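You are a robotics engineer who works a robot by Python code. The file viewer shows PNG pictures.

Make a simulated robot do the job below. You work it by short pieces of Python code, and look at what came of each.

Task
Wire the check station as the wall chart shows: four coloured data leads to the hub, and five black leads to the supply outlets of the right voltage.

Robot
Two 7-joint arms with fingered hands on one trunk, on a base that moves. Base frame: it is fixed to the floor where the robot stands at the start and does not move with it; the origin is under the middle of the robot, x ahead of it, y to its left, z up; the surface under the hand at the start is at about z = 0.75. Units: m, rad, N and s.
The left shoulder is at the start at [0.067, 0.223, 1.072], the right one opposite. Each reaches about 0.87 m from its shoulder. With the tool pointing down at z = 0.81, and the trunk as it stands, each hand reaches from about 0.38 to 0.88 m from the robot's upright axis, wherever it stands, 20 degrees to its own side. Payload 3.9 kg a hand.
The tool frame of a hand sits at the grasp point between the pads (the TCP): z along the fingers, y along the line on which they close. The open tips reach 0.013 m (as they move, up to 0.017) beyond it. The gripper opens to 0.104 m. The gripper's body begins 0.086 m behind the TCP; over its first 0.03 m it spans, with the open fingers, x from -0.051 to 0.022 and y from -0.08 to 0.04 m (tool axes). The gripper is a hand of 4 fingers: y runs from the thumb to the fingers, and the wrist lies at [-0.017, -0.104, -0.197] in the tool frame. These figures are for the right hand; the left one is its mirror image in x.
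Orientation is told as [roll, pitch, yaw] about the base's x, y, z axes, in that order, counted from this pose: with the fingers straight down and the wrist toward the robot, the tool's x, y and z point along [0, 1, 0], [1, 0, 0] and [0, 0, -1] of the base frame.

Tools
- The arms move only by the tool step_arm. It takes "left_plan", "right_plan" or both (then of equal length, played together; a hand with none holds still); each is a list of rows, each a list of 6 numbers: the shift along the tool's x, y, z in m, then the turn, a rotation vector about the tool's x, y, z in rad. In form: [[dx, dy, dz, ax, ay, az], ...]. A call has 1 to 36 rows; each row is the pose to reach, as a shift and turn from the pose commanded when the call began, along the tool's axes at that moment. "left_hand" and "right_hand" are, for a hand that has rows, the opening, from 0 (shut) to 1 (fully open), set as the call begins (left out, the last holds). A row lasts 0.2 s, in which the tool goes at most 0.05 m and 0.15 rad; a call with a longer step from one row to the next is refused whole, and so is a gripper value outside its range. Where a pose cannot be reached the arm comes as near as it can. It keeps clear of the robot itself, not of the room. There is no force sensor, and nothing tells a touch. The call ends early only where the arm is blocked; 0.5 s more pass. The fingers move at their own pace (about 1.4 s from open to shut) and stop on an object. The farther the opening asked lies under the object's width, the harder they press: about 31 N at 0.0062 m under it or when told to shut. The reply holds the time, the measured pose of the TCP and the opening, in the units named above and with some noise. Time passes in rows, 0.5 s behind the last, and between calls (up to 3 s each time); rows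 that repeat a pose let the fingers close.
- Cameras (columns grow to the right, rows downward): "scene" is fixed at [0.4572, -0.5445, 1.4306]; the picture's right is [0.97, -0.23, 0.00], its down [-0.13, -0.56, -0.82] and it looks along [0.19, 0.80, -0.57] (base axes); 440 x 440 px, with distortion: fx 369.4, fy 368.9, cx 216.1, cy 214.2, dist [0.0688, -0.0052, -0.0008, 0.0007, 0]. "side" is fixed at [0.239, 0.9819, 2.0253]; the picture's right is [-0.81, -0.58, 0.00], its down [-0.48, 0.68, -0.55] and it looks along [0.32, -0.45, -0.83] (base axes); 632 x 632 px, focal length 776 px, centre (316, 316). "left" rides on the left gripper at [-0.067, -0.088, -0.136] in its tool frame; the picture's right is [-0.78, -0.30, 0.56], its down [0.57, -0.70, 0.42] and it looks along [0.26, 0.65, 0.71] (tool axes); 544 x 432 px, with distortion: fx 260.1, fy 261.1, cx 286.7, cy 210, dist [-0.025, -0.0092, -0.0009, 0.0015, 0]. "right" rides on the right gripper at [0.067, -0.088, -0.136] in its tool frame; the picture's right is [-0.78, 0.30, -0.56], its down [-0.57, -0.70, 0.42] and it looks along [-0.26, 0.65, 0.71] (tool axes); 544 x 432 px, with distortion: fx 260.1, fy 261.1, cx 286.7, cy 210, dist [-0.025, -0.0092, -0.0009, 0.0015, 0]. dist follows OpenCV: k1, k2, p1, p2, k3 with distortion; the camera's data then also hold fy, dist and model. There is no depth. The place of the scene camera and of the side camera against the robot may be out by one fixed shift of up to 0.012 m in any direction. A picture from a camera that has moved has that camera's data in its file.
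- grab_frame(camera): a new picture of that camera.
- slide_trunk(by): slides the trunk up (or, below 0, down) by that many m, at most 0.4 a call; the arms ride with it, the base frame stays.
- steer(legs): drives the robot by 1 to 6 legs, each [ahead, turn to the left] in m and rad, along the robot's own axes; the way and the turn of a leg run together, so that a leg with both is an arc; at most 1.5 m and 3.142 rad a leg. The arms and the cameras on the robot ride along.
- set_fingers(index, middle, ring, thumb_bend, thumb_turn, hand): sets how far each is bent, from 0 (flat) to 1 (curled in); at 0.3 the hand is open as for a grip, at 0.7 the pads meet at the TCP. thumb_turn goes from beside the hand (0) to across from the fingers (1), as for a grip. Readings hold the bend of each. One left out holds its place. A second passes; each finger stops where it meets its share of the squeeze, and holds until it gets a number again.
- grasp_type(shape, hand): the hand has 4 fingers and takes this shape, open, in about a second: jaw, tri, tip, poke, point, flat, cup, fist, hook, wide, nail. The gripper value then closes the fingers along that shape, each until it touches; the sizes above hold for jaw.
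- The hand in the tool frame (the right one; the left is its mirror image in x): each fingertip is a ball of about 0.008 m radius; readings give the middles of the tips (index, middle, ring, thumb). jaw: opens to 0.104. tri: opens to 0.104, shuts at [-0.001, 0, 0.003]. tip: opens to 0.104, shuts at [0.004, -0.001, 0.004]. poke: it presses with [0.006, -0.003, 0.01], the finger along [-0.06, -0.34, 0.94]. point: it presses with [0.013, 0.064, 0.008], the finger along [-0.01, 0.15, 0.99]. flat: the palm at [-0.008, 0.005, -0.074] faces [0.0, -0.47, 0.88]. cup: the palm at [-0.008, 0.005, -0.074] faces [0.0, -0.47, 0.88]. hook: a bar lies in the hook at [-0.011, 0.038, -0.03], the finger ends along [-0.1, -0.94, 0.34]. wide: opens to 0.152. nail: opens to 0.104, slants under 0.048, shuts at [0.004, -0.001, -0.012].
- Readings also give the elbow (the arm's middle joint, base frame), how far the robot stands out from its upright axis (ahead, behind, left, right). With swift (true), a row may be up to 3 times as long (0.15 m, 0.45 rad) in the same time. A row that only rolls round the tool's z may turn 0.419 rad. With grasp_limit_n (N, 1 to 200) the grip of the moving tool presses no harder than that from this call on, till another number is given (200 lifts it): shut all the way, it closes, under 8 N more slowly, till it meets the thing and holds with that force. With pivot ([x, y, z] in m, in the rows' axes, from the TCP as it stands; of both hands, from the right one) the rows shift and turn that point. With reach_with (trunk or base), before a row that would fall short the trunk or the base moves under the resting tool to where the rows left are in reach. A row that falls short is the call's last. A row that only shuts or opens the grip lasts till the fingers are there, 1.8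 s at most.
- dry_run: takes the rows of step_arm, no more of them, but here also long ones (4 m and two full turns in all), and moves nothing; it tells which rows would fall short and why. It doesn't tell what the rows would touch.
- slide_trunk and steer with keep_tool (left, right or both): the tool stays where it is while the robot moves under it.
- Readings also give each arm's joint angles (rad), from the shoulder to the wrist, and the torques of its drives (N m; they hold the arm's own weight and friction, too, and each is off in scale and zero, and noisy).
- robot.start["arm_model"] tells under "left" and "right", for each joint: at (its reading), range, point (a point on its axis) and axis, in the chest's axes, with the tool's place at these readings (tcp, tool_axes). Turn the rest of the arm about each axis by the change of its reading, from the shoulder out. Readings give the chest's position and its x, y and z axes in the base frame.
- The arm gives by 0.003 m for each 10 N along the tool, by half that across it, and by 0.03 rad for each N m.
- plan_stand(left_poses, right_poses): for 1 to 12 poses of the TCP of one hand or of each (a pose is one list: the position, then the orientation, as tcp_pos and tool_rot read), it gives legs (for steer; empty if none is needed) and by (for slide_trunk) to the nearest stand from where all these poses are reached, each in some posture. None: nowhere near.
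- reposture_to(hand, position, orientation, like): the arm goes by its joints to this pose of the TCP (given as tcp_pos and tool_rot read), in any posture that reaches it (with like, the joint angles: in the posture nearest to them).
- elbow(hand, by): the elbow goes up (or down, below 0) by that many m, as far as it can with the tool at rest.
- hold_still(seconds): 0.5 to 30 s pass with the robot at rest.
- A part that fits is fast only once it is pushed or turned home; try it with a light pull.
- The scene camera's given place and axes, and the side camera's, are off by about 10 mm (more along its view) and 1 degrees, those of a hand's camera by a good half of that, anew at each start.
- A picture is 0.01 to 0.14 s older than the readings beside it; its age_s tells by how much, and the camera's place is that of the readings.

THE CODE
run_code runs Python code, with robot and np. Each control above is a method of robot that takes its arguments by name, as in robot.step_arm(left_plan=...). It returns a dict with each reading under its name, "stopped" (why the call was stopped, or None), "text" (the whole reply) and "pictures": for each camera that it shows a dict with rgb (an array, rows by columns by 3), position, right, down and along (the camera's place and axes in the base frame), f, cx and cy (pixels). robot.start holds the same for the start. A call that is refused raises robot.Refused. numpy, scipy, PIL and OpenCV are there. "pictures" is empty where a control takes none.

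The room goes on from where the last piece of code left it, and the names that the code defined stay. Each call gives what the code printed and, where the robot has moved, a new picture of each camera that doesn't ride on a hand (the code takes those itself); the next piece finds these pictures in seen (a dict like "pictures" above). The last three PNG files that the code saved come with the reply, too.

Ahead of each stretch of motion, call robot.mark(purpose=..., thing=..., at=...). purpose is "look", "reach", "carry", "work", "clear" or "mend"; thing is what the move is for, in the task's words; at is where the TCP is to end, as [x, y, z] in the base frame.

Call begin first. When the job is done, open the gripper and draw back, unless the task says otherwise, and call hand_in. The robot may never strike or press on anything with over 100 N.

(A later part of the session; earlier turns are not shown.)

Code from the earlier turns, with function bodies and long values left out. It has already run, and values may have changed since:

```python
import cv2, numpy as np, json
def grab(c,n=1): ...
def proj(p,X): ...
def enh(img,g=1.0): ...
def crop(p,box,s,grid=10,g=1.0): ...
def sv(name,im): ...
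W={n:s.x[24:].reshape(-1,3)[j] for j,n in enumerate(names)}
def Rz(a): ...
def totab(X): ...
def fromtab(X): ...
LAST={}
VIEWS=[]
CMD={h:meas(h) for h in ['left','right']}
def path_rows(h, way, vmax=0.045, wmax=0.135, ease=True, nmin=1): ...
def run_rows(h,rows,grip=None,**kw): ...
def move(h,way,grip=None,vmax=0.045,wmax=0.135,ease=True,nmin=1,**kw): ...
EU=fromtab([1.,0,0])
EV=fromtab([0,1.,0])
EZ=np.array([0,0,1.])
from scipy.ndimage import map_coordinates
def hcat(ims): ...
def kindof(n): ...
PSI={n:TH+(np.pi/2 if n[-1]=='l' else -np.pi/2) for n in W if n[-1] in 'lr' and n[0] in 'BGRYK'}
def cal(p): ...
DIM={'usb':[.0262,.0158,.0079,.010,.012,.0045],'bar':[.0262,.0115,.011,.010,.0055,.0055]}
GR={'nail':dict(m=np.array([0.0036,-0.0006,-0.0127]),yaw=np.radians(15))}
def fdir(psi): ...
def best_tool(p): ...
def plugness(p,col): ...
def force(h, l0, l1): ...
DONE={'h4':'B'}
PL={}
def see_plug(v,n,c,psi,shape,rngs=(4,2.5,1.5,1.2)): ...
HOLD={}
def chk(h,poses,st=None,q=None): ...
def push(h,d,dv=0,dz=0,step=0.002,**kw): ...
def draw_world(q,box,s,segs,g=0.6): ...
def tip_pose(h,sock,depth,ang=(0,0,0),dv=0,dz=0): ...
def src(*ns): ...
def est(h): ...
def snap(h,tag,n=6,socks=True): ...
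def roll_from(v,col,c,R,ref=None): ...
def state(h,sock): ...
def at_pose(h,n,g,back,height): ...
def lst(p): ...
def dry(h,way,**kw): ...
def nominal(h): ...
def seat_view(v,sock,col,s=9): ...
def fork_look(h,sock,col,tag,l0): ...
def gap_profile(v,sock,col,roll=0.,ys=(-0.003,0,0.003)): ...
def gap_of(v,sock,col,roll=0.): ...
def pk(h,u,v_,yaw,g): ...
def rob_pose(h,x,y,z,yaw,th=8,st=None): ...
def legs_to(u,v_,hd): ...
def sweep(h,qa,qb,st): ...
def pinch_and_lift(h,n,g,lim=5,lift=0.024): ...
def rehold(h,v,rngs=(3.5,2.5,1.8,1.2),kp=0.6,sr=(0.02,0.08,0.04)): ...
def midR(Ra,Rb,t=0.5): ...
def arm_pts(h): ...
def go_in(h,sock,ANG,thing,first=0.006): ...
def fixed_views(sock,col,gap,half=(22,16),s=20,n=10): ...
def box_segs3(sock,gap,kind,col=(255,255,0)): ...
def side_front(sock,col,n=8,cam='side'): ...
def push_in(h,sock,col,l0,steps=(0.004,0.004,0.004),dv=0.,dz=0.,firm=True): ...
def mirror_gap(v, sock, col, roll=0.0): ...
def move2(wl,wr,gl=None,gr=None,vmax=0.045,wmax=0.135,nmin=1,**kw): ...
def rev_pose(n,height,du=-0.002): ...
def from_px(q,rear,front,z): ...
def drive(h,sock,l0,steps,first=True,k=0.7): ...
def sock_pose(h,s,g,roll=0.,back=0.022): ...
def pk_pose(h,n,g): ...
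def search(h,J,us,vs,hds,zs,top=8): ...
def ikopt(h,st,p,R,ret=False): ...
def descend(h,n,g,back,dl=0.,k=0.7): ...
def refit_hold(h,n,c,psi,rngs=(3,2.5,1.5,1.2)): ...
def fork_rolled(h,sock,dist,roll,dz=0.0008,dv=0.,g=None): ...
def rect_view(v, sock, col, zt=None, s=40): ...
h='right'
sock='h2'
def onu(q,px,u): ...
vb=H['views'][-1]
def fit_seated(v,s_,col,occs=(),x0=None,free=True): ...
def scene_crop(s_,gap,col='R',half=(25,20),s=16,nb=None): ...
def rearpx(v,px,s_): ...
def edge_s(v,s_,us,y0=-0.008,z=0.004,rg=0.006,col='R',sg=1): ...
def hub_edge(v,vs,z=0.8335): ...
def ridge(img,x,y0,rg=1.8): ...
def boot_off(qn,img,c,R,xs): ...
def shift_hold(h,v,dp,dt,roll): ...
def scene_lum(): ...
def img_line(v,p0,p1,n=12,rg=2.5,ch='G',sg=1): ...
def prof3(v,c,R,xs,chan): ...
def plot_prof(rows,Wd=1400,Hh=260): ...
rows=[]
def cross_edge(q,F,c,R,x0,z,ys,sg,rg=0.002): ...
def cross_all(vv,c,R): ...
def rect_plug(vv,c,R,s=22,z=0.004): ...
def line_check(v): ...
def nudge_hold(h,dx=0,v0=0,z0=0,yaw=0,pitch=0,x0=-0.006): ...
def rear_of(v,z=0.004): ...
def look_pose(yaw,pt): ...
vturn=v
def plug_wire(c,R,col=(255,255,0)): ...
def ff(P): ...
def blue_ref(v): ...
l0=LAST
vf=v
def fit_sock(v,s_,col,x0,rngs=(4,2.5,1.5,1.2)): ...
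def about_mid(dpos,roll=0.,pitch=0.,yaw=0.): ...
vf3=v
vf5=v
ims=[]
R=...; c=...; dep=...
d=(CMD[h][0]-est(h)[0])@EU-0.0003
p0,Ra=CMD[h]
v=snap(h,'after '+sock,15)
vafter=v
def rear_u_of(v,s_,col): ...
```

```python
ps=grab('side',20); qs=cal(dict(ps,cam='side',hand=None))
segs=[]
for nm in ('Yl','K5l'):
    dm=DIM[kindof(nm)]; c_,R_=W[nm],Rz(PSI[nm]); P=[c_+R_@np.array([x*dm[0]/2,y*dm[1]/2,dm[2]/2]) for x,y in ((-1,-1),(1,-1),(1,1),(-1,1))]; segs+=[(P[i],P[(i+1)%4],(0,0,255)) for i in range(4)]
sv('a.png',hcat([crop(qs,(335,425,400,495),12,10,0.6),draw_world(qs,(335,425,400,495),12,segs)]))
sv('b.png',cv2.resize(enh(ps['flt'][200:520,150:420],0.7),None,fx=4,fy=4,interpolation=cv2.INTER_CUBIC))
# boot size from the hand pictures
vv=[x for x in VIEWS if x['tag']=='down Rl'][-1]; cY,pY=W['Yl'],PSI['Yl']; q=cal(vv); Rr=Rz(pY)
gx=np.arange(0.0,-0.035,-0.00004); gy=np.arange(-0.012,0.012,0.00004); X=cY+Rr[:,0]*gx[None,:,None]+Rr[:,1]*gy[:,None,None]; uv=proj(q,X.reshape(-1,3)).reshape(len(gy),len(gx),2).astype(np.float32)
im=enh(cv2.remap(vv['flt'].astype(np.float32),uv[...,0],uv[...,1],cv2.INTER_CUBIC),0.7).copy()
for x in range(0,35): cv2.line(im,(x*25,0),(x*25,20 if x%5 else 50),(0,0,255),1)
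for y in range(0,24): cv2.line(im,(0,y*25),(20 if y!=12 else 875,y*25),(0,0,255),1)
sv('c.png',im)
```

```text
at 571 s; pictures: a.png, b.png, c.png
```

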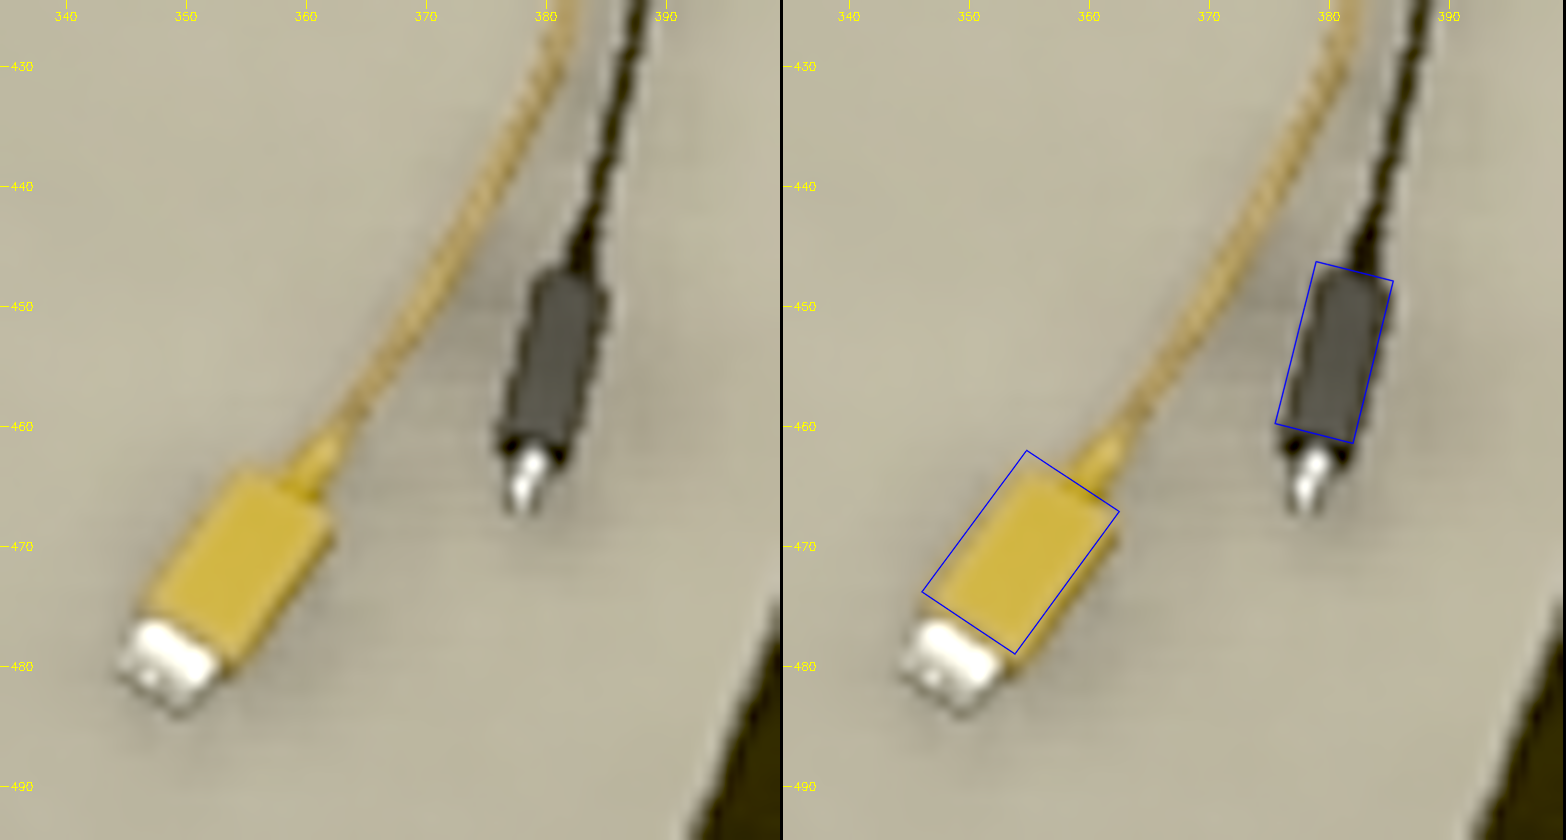

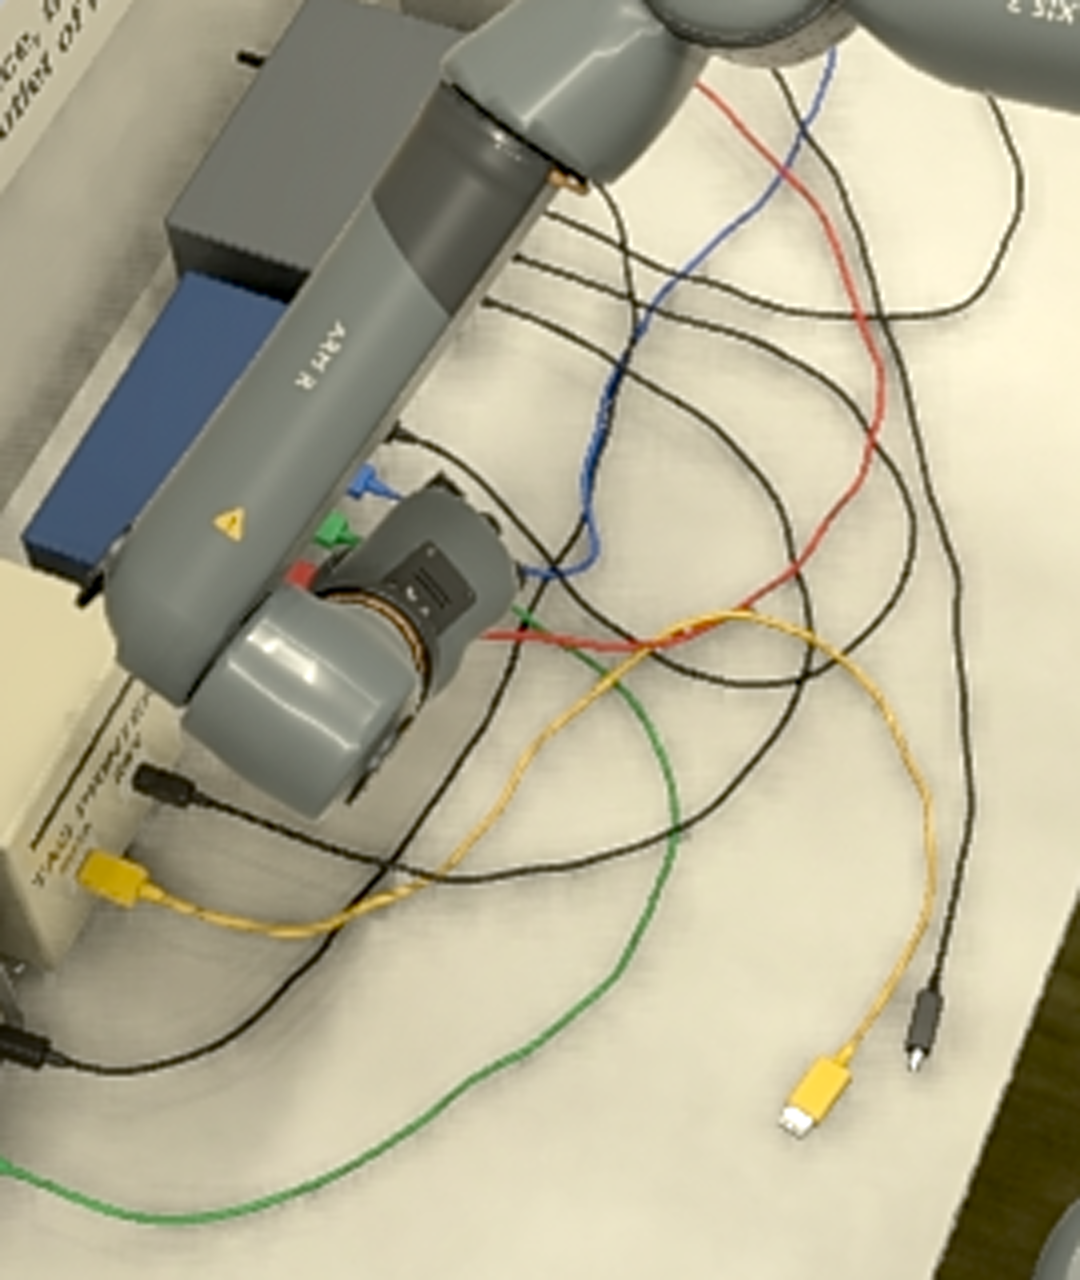

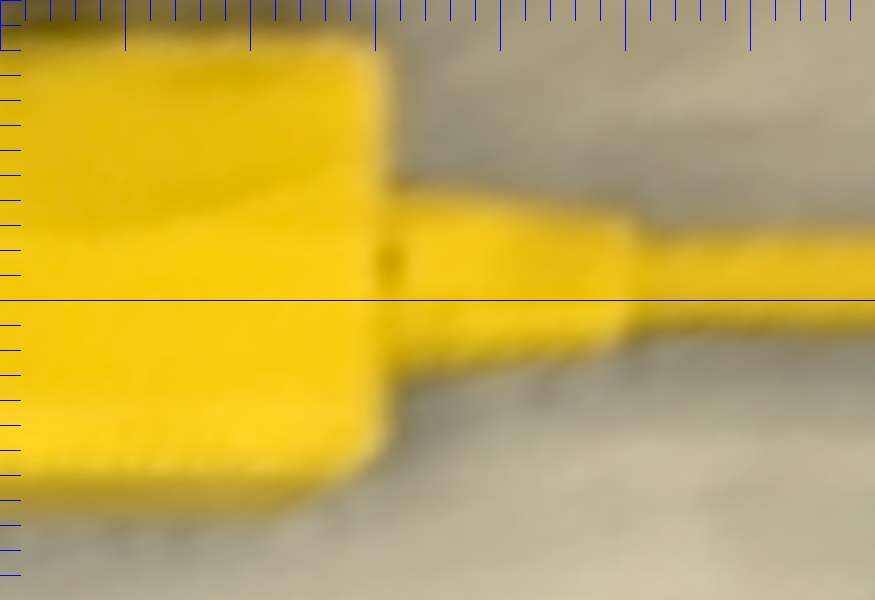

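```python
n='Yl'; sock='h1'; gbeta=dict(GR['alpha'],roll=np.radians(5.5),th=np.radians(16),press=0.0086); GR['beta']=gbeta
PL[n]=(W[n]+fdir(PSI[n])*0.001,PSI[n]); Pk=at_pose(h,n,gbeta,0.0095,0.029); p0,Ra=CMD[h]
way=[(fromtab([0.81,0.29,0.835]),midR(Ra,Pk[1],0.25)),(fromtab([0.65,0.368,0.82]),midR(Ra,Pk[1],0.85)),Pk]
print(chk(h,way)); rr=robot.dry_run(right_plan=path_rows(h,way)); print(rr['text'][:60])
if rr['text'].startswith('every row'):
    robot.mark(purpose='reach',thing="yellow lead's free plug",at=lst(at_pose(h,n,gbeta,0.009,gbeta['press'])[0]))
    r=move(h,way,grip=0.24); print(r['stopped'])
    v=snap(h,'above '+n); c,psi,im=see_plug(v,n,*PL[n],'nail',rngs=(6,4,2.5,1.5,1.2))
    sv('a.png',im); sv('b.png',cv2.resize(v['rgb'],None,fx=2,fy=2,interpolation=cv2.INTER_CUBIC))
```

```text
[0.34, 0.39, 0.4]
every row is in reach
right fingertips at the last pose, as 
right rows 13 t 573.8 tab [0.6076 0.3837 0.7646] err mm [-2.8  0.7 -1. ] rot err [ 0.    -0.002  0.008] w 0.0253 margin 0.38 chest z 1.1637
None
   loc above Yl 0 socks; off command mm [-3.3  0.8 -0.2] mrad [-0. -1.  7.] px 
   plug Yl [0.6088 0.3934 0.7538] moved [-1.  -0.8] yaw 77.0 (71, 0.05, [1.0, 0.4]) tips [[-7.9, -20.3, 26.2], [-8.8, 21.6, 23.1]]
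at 574 s; pictures: scene, side, a.png, b.png
```

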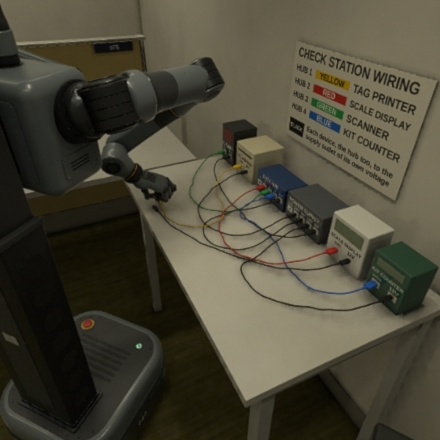

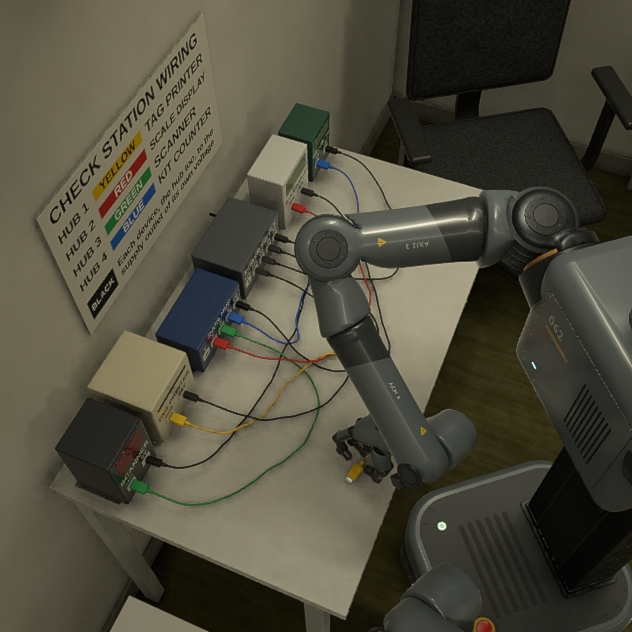

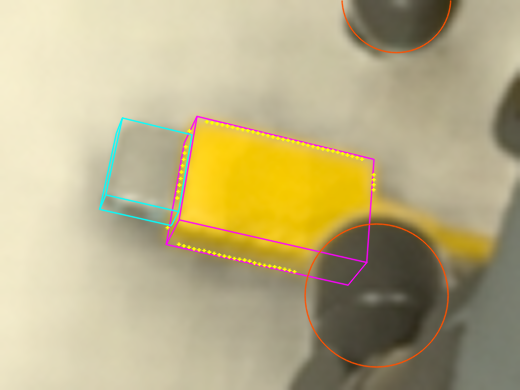

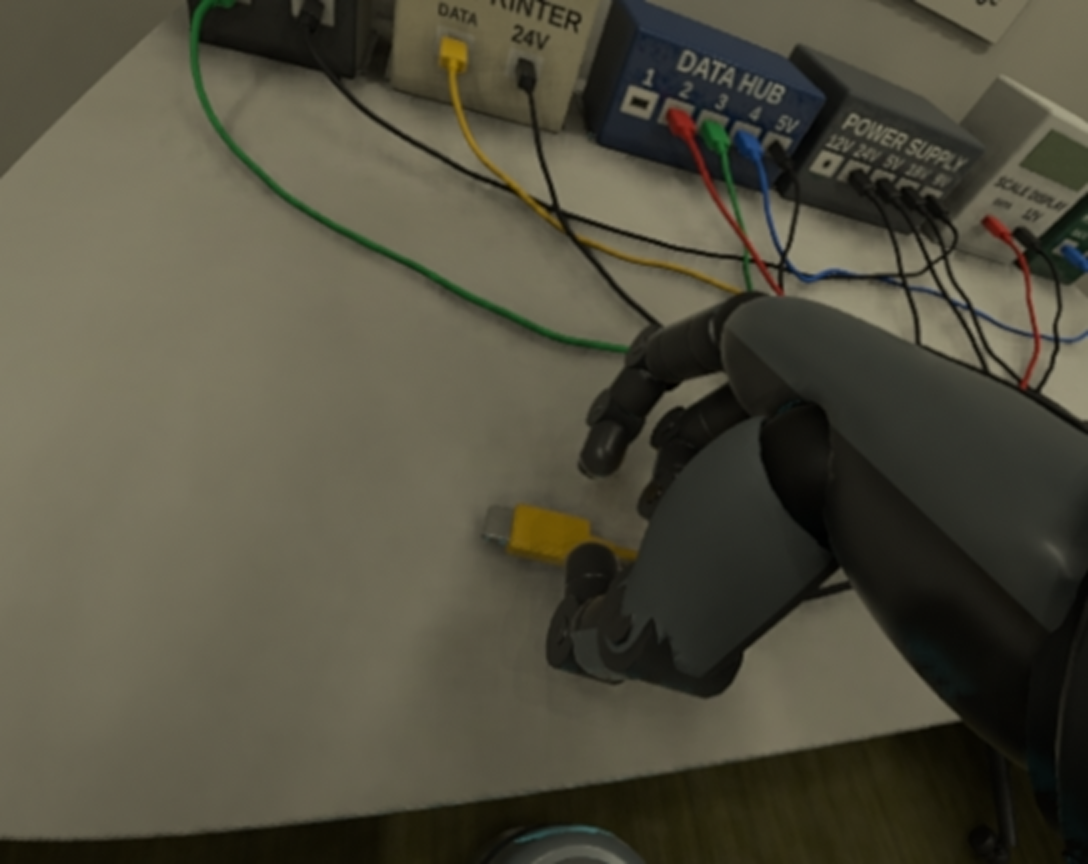

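```python
v,T=descend(h,n,gbeta,0.0088,dl=0.0006,k=0.65); print(np.round(T*1e3,1).tolist())
sv('a.png',crop(v,(230,200,370,360),5,10,0.6))
```

```text
right rows 4 t 575.1 tab [0.6098 0.3838 0.7452] err mm [-1.4  1.1 -0.2] rot err [ 0.002 -0.     0.008] w 0.0256 margin 0.4 chest z 1.1638
   loc down Yl 0 socks; off command mm [-2.4  1.   1.4] mrad [1. 0. 7.] px 
   plug Yl [0.6098 0.3929 0.7538] moved [ 1.  -0.5] yaw 77.1 (72, 0.06, [1.0, 0.7]) tips [[-7.6, -20.9, 7.5], [-7.5, 19.1, 6.0]]
[[-7.6, -20.9, 7.5], [-7.5, 19.1, 6.0]]
at 575 s; pictures: scene, side, a.png
```

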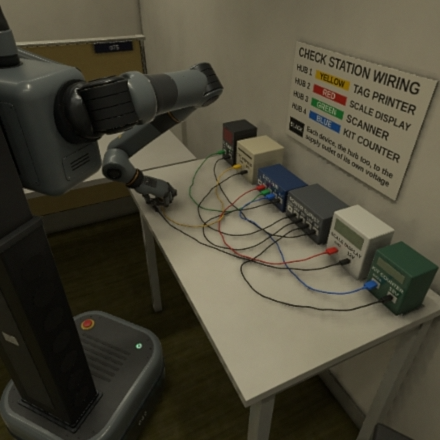

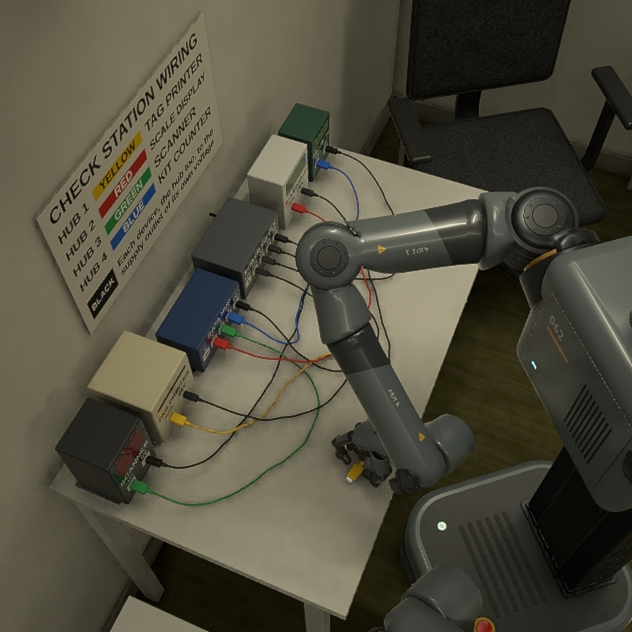

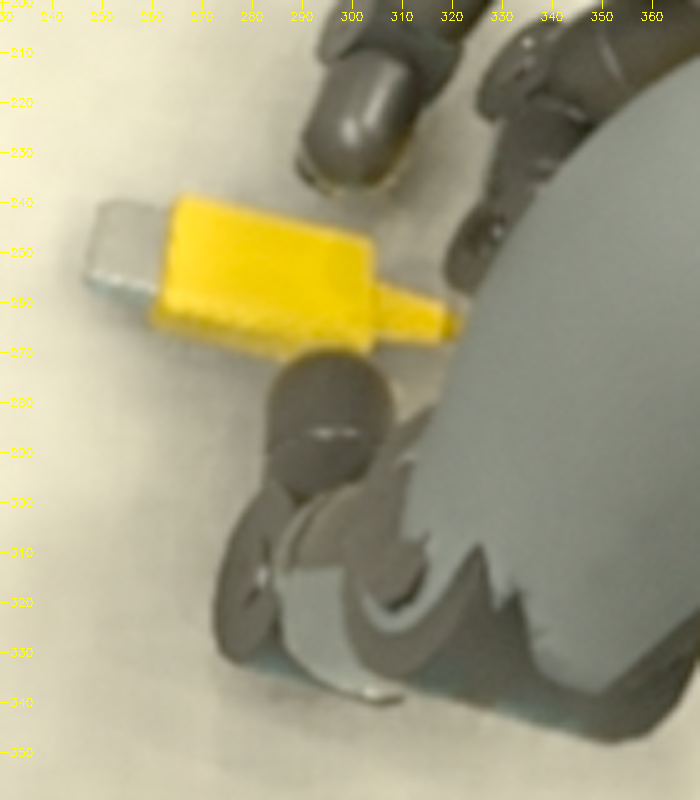

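```python
robot.mark(purpose='carry',thing="yellow lead's plug to hub socket 1",at=lst(W['h1']-EU*0.03))
im=pinch_and_lift(h,n,gbeta); sv('a.png',im); H=HOLD[h]
o0,_=roll_from(H['ref'],'Y',H['cT'],H['RT']); roll_from(H['views'][-1],'Y',H['cT'],H['RT'],o0)
sv('b.png',np.vstack([rect_plug(vv,H['cT'],H['RT']) for vv in H['views']]))
```

```text
right rows 1 t 576.2 tab [0.61   0.3838 0.7448] err mm [-1.2  1.2 -0.6] rot err [0.    0.001 0.007] w 0.0149 margin 0.4 chest z 1.1637
   loc pinch Yl 0 socks; off command mm [-2.3  1.1  1. ] mrad [1. 1. 6.] px 
   plug Yl [0.6113 0.3925 0.7538] moved [ 1.5 -0.4] yaw 79.5 (50, 0.04, [1.4, -1.8]) tips [[-8.0, -11.6, 6.9], [-7.7, 18.8, 6.0]]
pinch Yl shift mm [ 0.02 -0.    0.01] rot deg [-0.   0.2 -0.1] dim [ 0.8 -2.3] [(50, 0.05)] tip moved [ 0.01 -0.03 -0.1 ]
right rows 4 t 577.3 tab [0.6104 0.384  0.7662] err mm [-0.7  1.4 -3.2] rot err [ 0.001 -0.002  0.008] w 0.0129 margin 0.38 chest z 1.1637
   loc lift Yl 0 socks; off command mm [-1.9  1.  -1.3] mrad [ 1. -2.  6.] px 
lift Yl shift mm [0.2  2.11 0.02] rot deg [0.  2.  0.6] dim [0.4 0.1] [(59, 0.05)] tip moved [ 0.07  2.45 -1.09]
   in hand: pinch moved [ 0.01  1.99 -0.21] tip turned [ 0.    0.63 -0.55] fit rpy [0.  1.8 0.6]
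   tips [[8.0, 12.1, -12.2], [0.8, -17.3, -14.3]] [[8.0, 12.1, -12.2], [-0.6, -16.7, -13.9]]
   edges mm [-6.55 10.67 12.25] slopes deg [-0.4 -1.1  4.7] scatter [0.03 0.11 1.21] top 17.21 side 1.59 total 18.80
   edges mm [-5.23 10.64 14.44] slopes deg [1.3 2.1 2. ] scatter [0.03 0.26 0.06] top 15.86 side 3.81 total 19.67 | thumb side up by [ 7.5 48.2 -6.5]
at 577 s; pictures: scene, side, a.png, b.png
```

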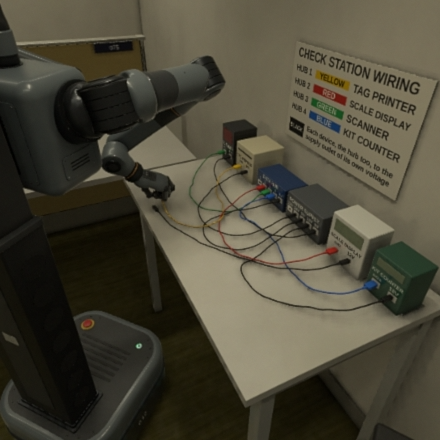

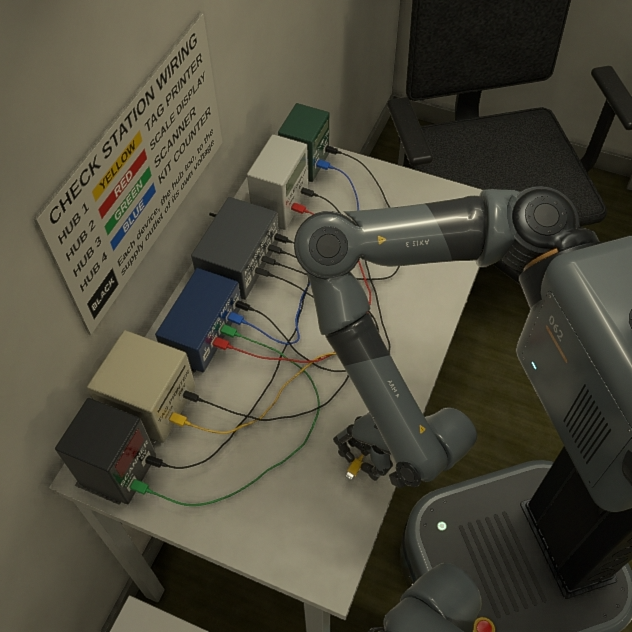

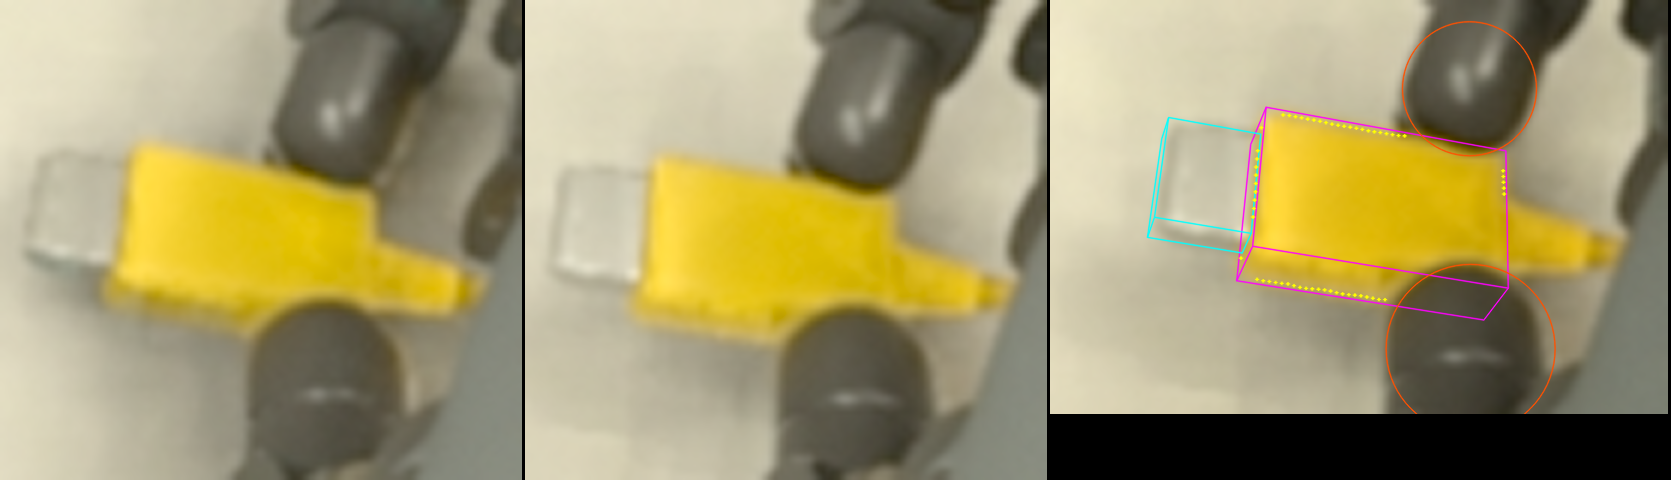

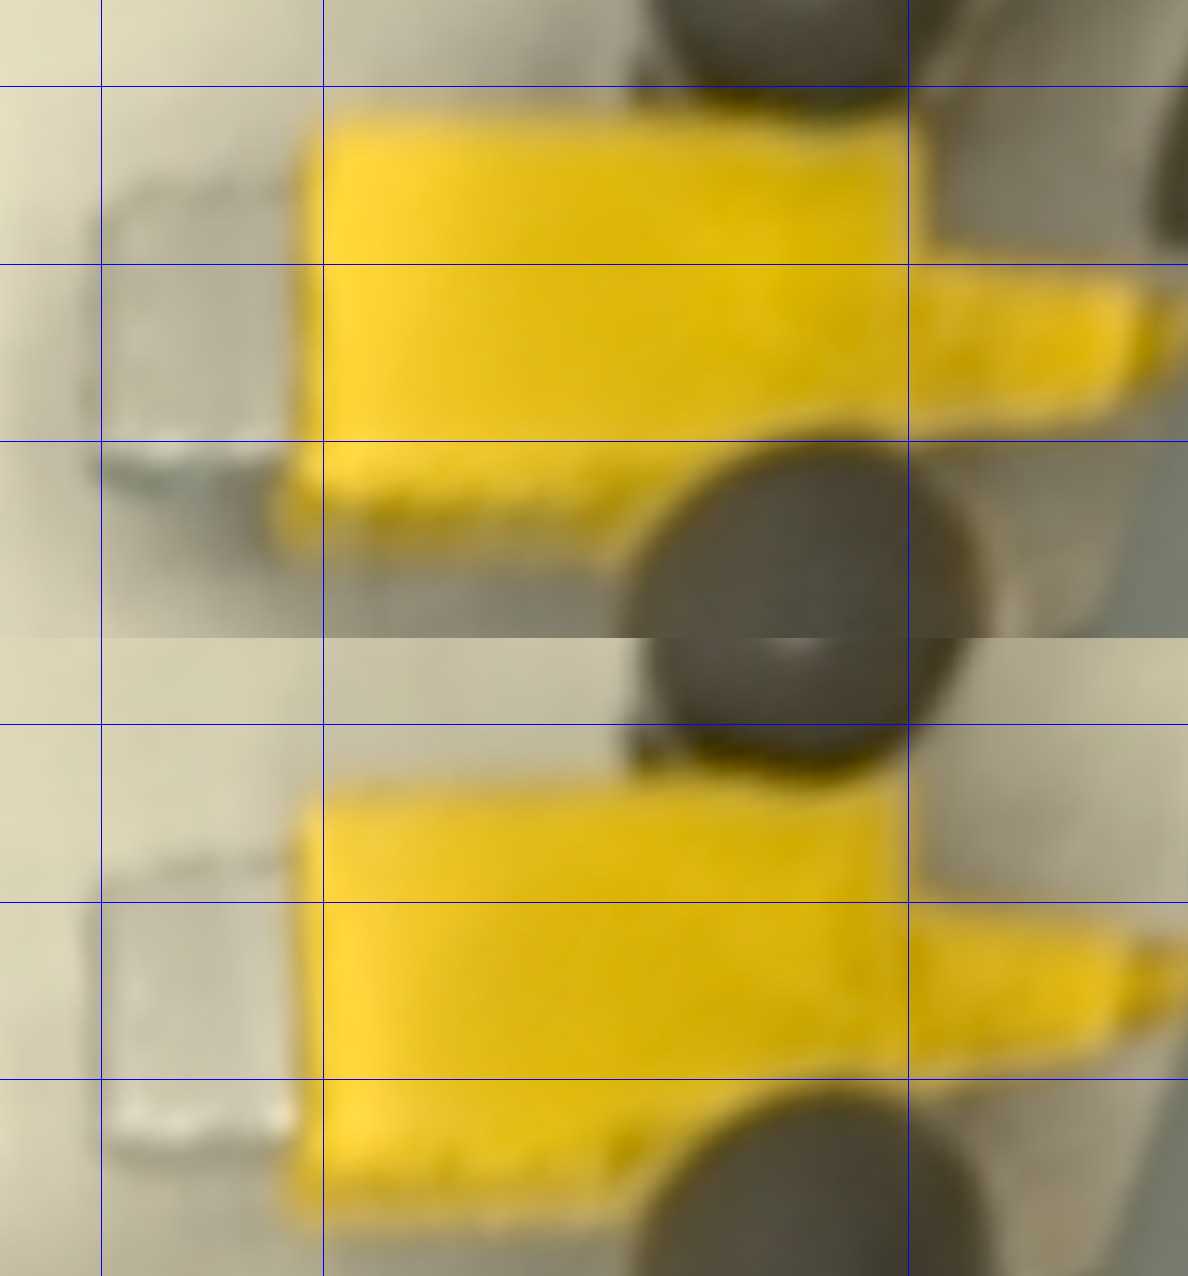

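```python
c0,ps0=PL[n]; vl_=H['views'][-1]
im=refit_hold(h,n,c0+Rz(ps0)[:,1]*0.0014,ps0-np.radians(0.5),rngs=(1.5,1.2,1.0)); H=HOLD[h]; sv('a.png',im)
for vv in H['views']:
    ys_,P,yb,a=prof3(vv,best_tool(vv)[0]+best_tool(vv)[1]@H['cT'],best_tool(vv)[1]@H['RT'],np.linspace(0.003,0.010,8),0); rows.append(((ys_,P,yb,a),vv['tag']))
vd=[x for x in VIEWS if x['tag']=='down Yl'][-1]; va=[x for x in VIEWS if x['tag']=='above Yl'][-1]
sv('b.png',plot_prof(rows[-2:])); sv('c.png',np.vstack([rect_plug(vv,H['cT'],H['RT']) for vv in H['views']]))
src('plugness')
```

```text
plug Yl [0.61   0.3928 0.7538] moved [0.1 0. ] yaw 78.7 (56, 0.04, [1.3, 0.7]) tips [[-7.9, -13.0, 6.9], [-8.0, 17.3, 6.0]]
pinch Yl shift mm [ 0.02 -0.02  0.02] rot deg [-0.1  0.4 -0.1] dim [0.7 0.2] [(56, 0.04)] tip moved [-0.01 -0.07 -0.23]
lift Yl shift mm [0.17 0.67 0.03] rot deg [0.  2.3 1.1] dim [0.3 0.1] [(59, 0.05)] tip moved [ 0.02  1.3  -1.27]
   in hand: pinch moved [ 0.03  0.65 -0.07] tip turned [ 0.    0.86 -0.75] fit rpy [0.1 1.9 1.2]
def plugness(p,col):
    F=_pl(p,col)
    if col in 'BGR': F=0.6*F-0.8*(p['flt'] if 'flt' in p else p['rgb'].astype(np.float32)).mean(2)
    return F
at 577 s; pictures: a.png, b.png, c.png
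```

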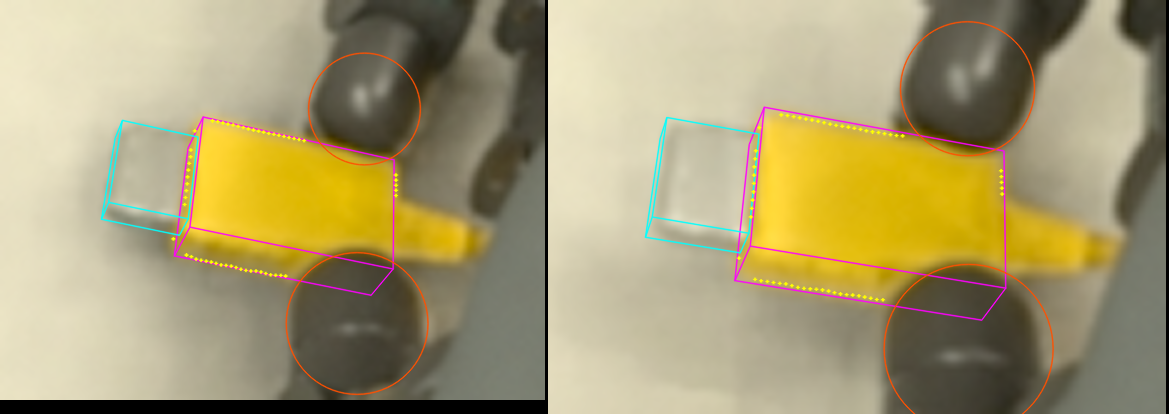

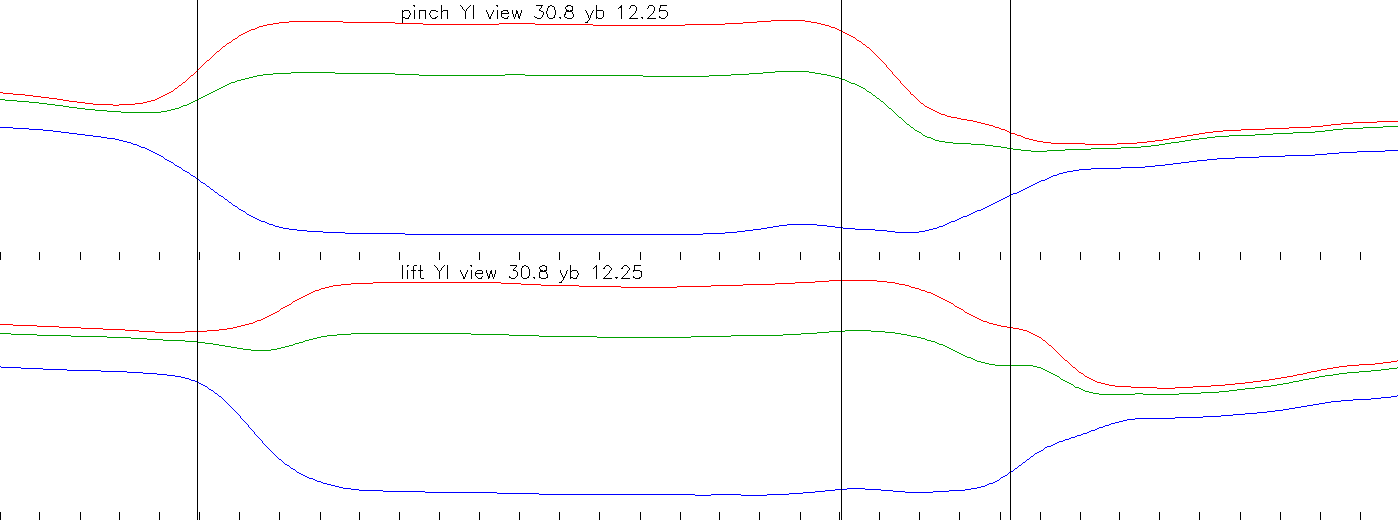

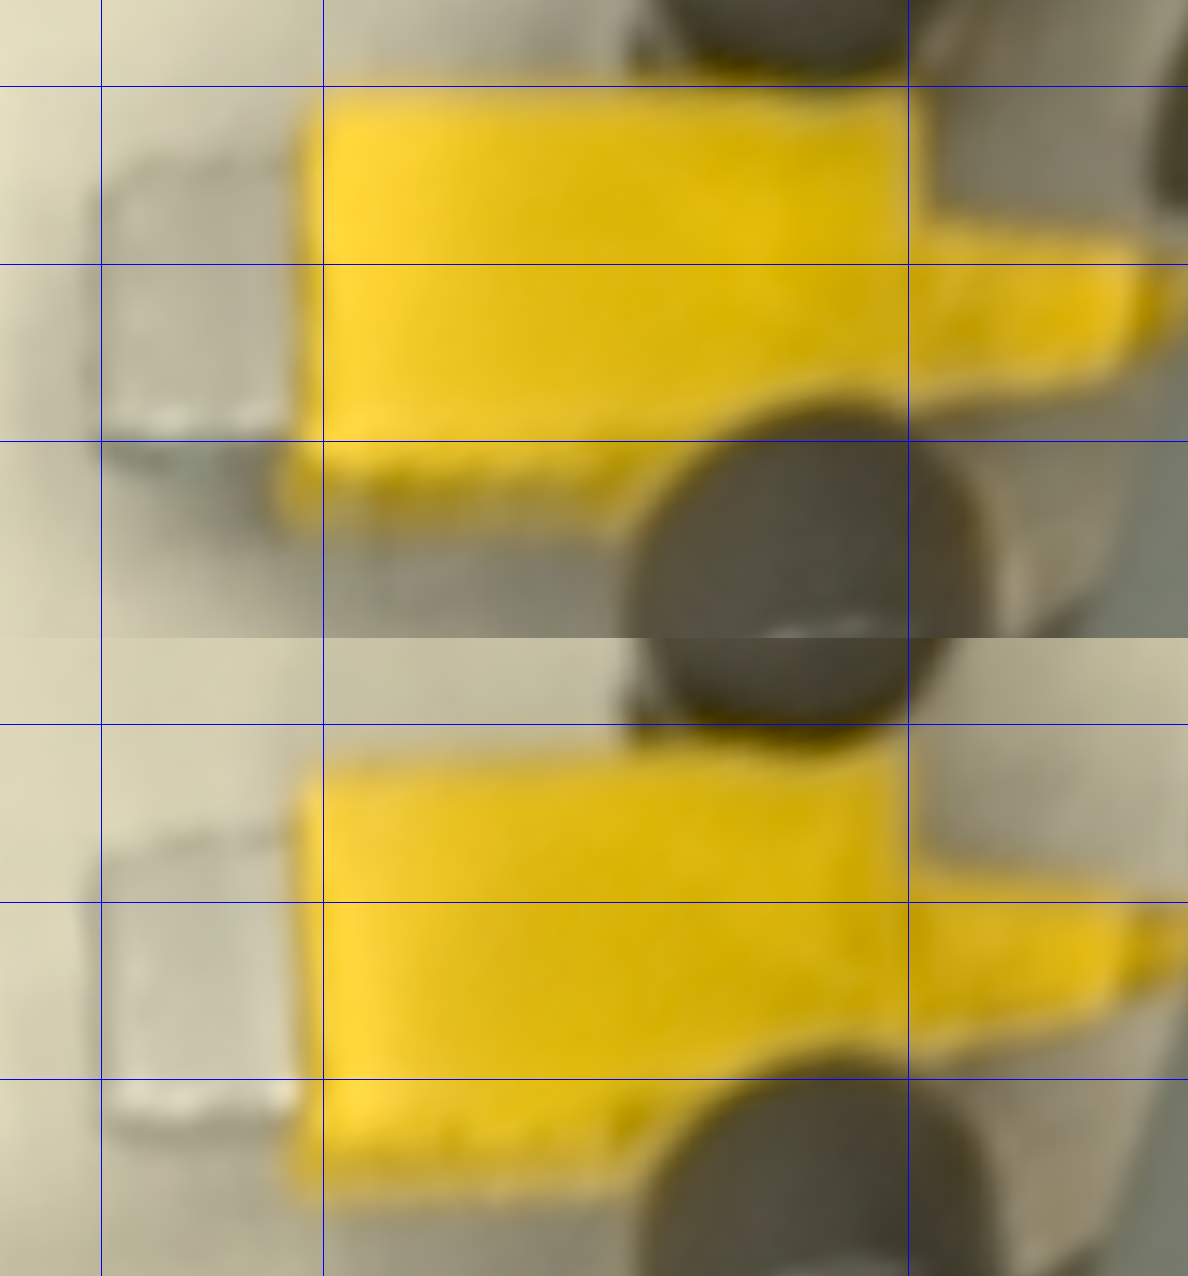

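```python
for i in (35,36,37,38,39):
    V_=VIEWS[i]; tp,tR=best_tool(V_); print(i,V_['tag'],force(h,VIEWS[36]['log'],V_['log']),np.round(totab(tp+V_['tips'][[0,3]]@tR.T-W['h3'])*1e3,1).tolist())
ANG=(0,1.5,-1.0); thing="yellow lead's plug into hub socket 1"
Pe=tip_pose(h,sock,-0.058,ANG,dz=0.0035); p0,Ra=CMD[h]
way=[(fromtab([0.635,0.385,0.805]),midR(Ra,Pe[1],0.15)),(fromtab([0.72,0.35,0.83]),midR(Ra,Pe[1],0.55)),(fromtab([0.805,0.305,0.81]),midR(Ra,Pe[1],0.92)),Pe]
print(chk(h,way+[tip_pose(h,sock,0.012,ANG)])); rr=robot.dry_run(right_plan=path_rows(h,way,vmax=0.032,wmax=0.12)); print(rr['text'][:30])
if rr['text'].startswith('every row'):
    r=move(h,way,grip=0,grasp_limit_n=14,vmax=0.032,wmax=0.12); print(r['stopped'])
    v=snap(h,'before '+sock,12); im=rehold(h,v,rngs=(3.5,2.5,1.8,1.2)); e=state(h,sock); print(np.round(v['tips'][[0,3]]*1e3,1).tolist()); vb=v
    sv('a.png',cv2.resize(v['rgb'],None,fx=2,fy=2,interpolation=cv2.INTER_CUBIC)); sv('b.png',np.vstack([rect_plug(H['views'][-2],H['c'],H['R']),rect_plug(v,H['c'],H['R'])])); sv('c.png',im)
```

```text
35 pre h3 [1.4 0.8 0.9] [[-120.4, -3.6, 15.8], [-114.3, 24.7, 17.8]]
36 at h3 [0. 0. 0.] [[-37.2, -5.4, 2.5], [-30.7, 22.8, 4.4]]
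37 in h3 [-3.5  0.2 -0.2] [[-31.6, -7.8, 2.3], [-26.2, 20.6, 3.5]]
38 in2 h3 [-5.1 -0.3 -0.3] [[-29.6, -7.0, 3.2], [-24.6, 20.9, 4.2]]
39 back h3 [0.7 0.1 0.1] [[-46.7, -10.1, 1.5], [-36.6, 26.4, 2.9]]
[0.46, 0.4, 0.35, 0.36, 0.37]
every row is in reach
right fi
right rows 14 t 580.5 tab [0.8497 0.2979 0.7865] err mm [-0.4  2.2 -2. ] rot err [-0.001 -0.001  0.001] w 0.0099 margin 0.32 chest z 1.1637
None
    h1 [-0.3 -0.2] | p1 [-0.6  1.4]
   loc before h1 2 socks; off command mm [-1.1  1.6 -0. ] mrad [-1. -2.  1.] px 0.62
before h1 shift mm [0.74 0.13 0.01] rot deg [-0.1 -1.5 -1.3] dim [0.  0.2] [(55, 0.02)] tip moved [ 0.8  -0.6   0.88]
   in hand: pinch moved [ 0.88  0.83 -0.09] tip turned [ 0.   -0.03  0.03] fit rpy [-0.  -0.7  0.3]
   tip depth -58.3 lat 0.92 up 5.82 rpy [-1.1 -0.  -1.5]
[[7.9, 10.9, -11.0], [1.0, -16.9, -13.6]]
at 581 s; pictures: scene, side, a.png, b.png, c.png
```

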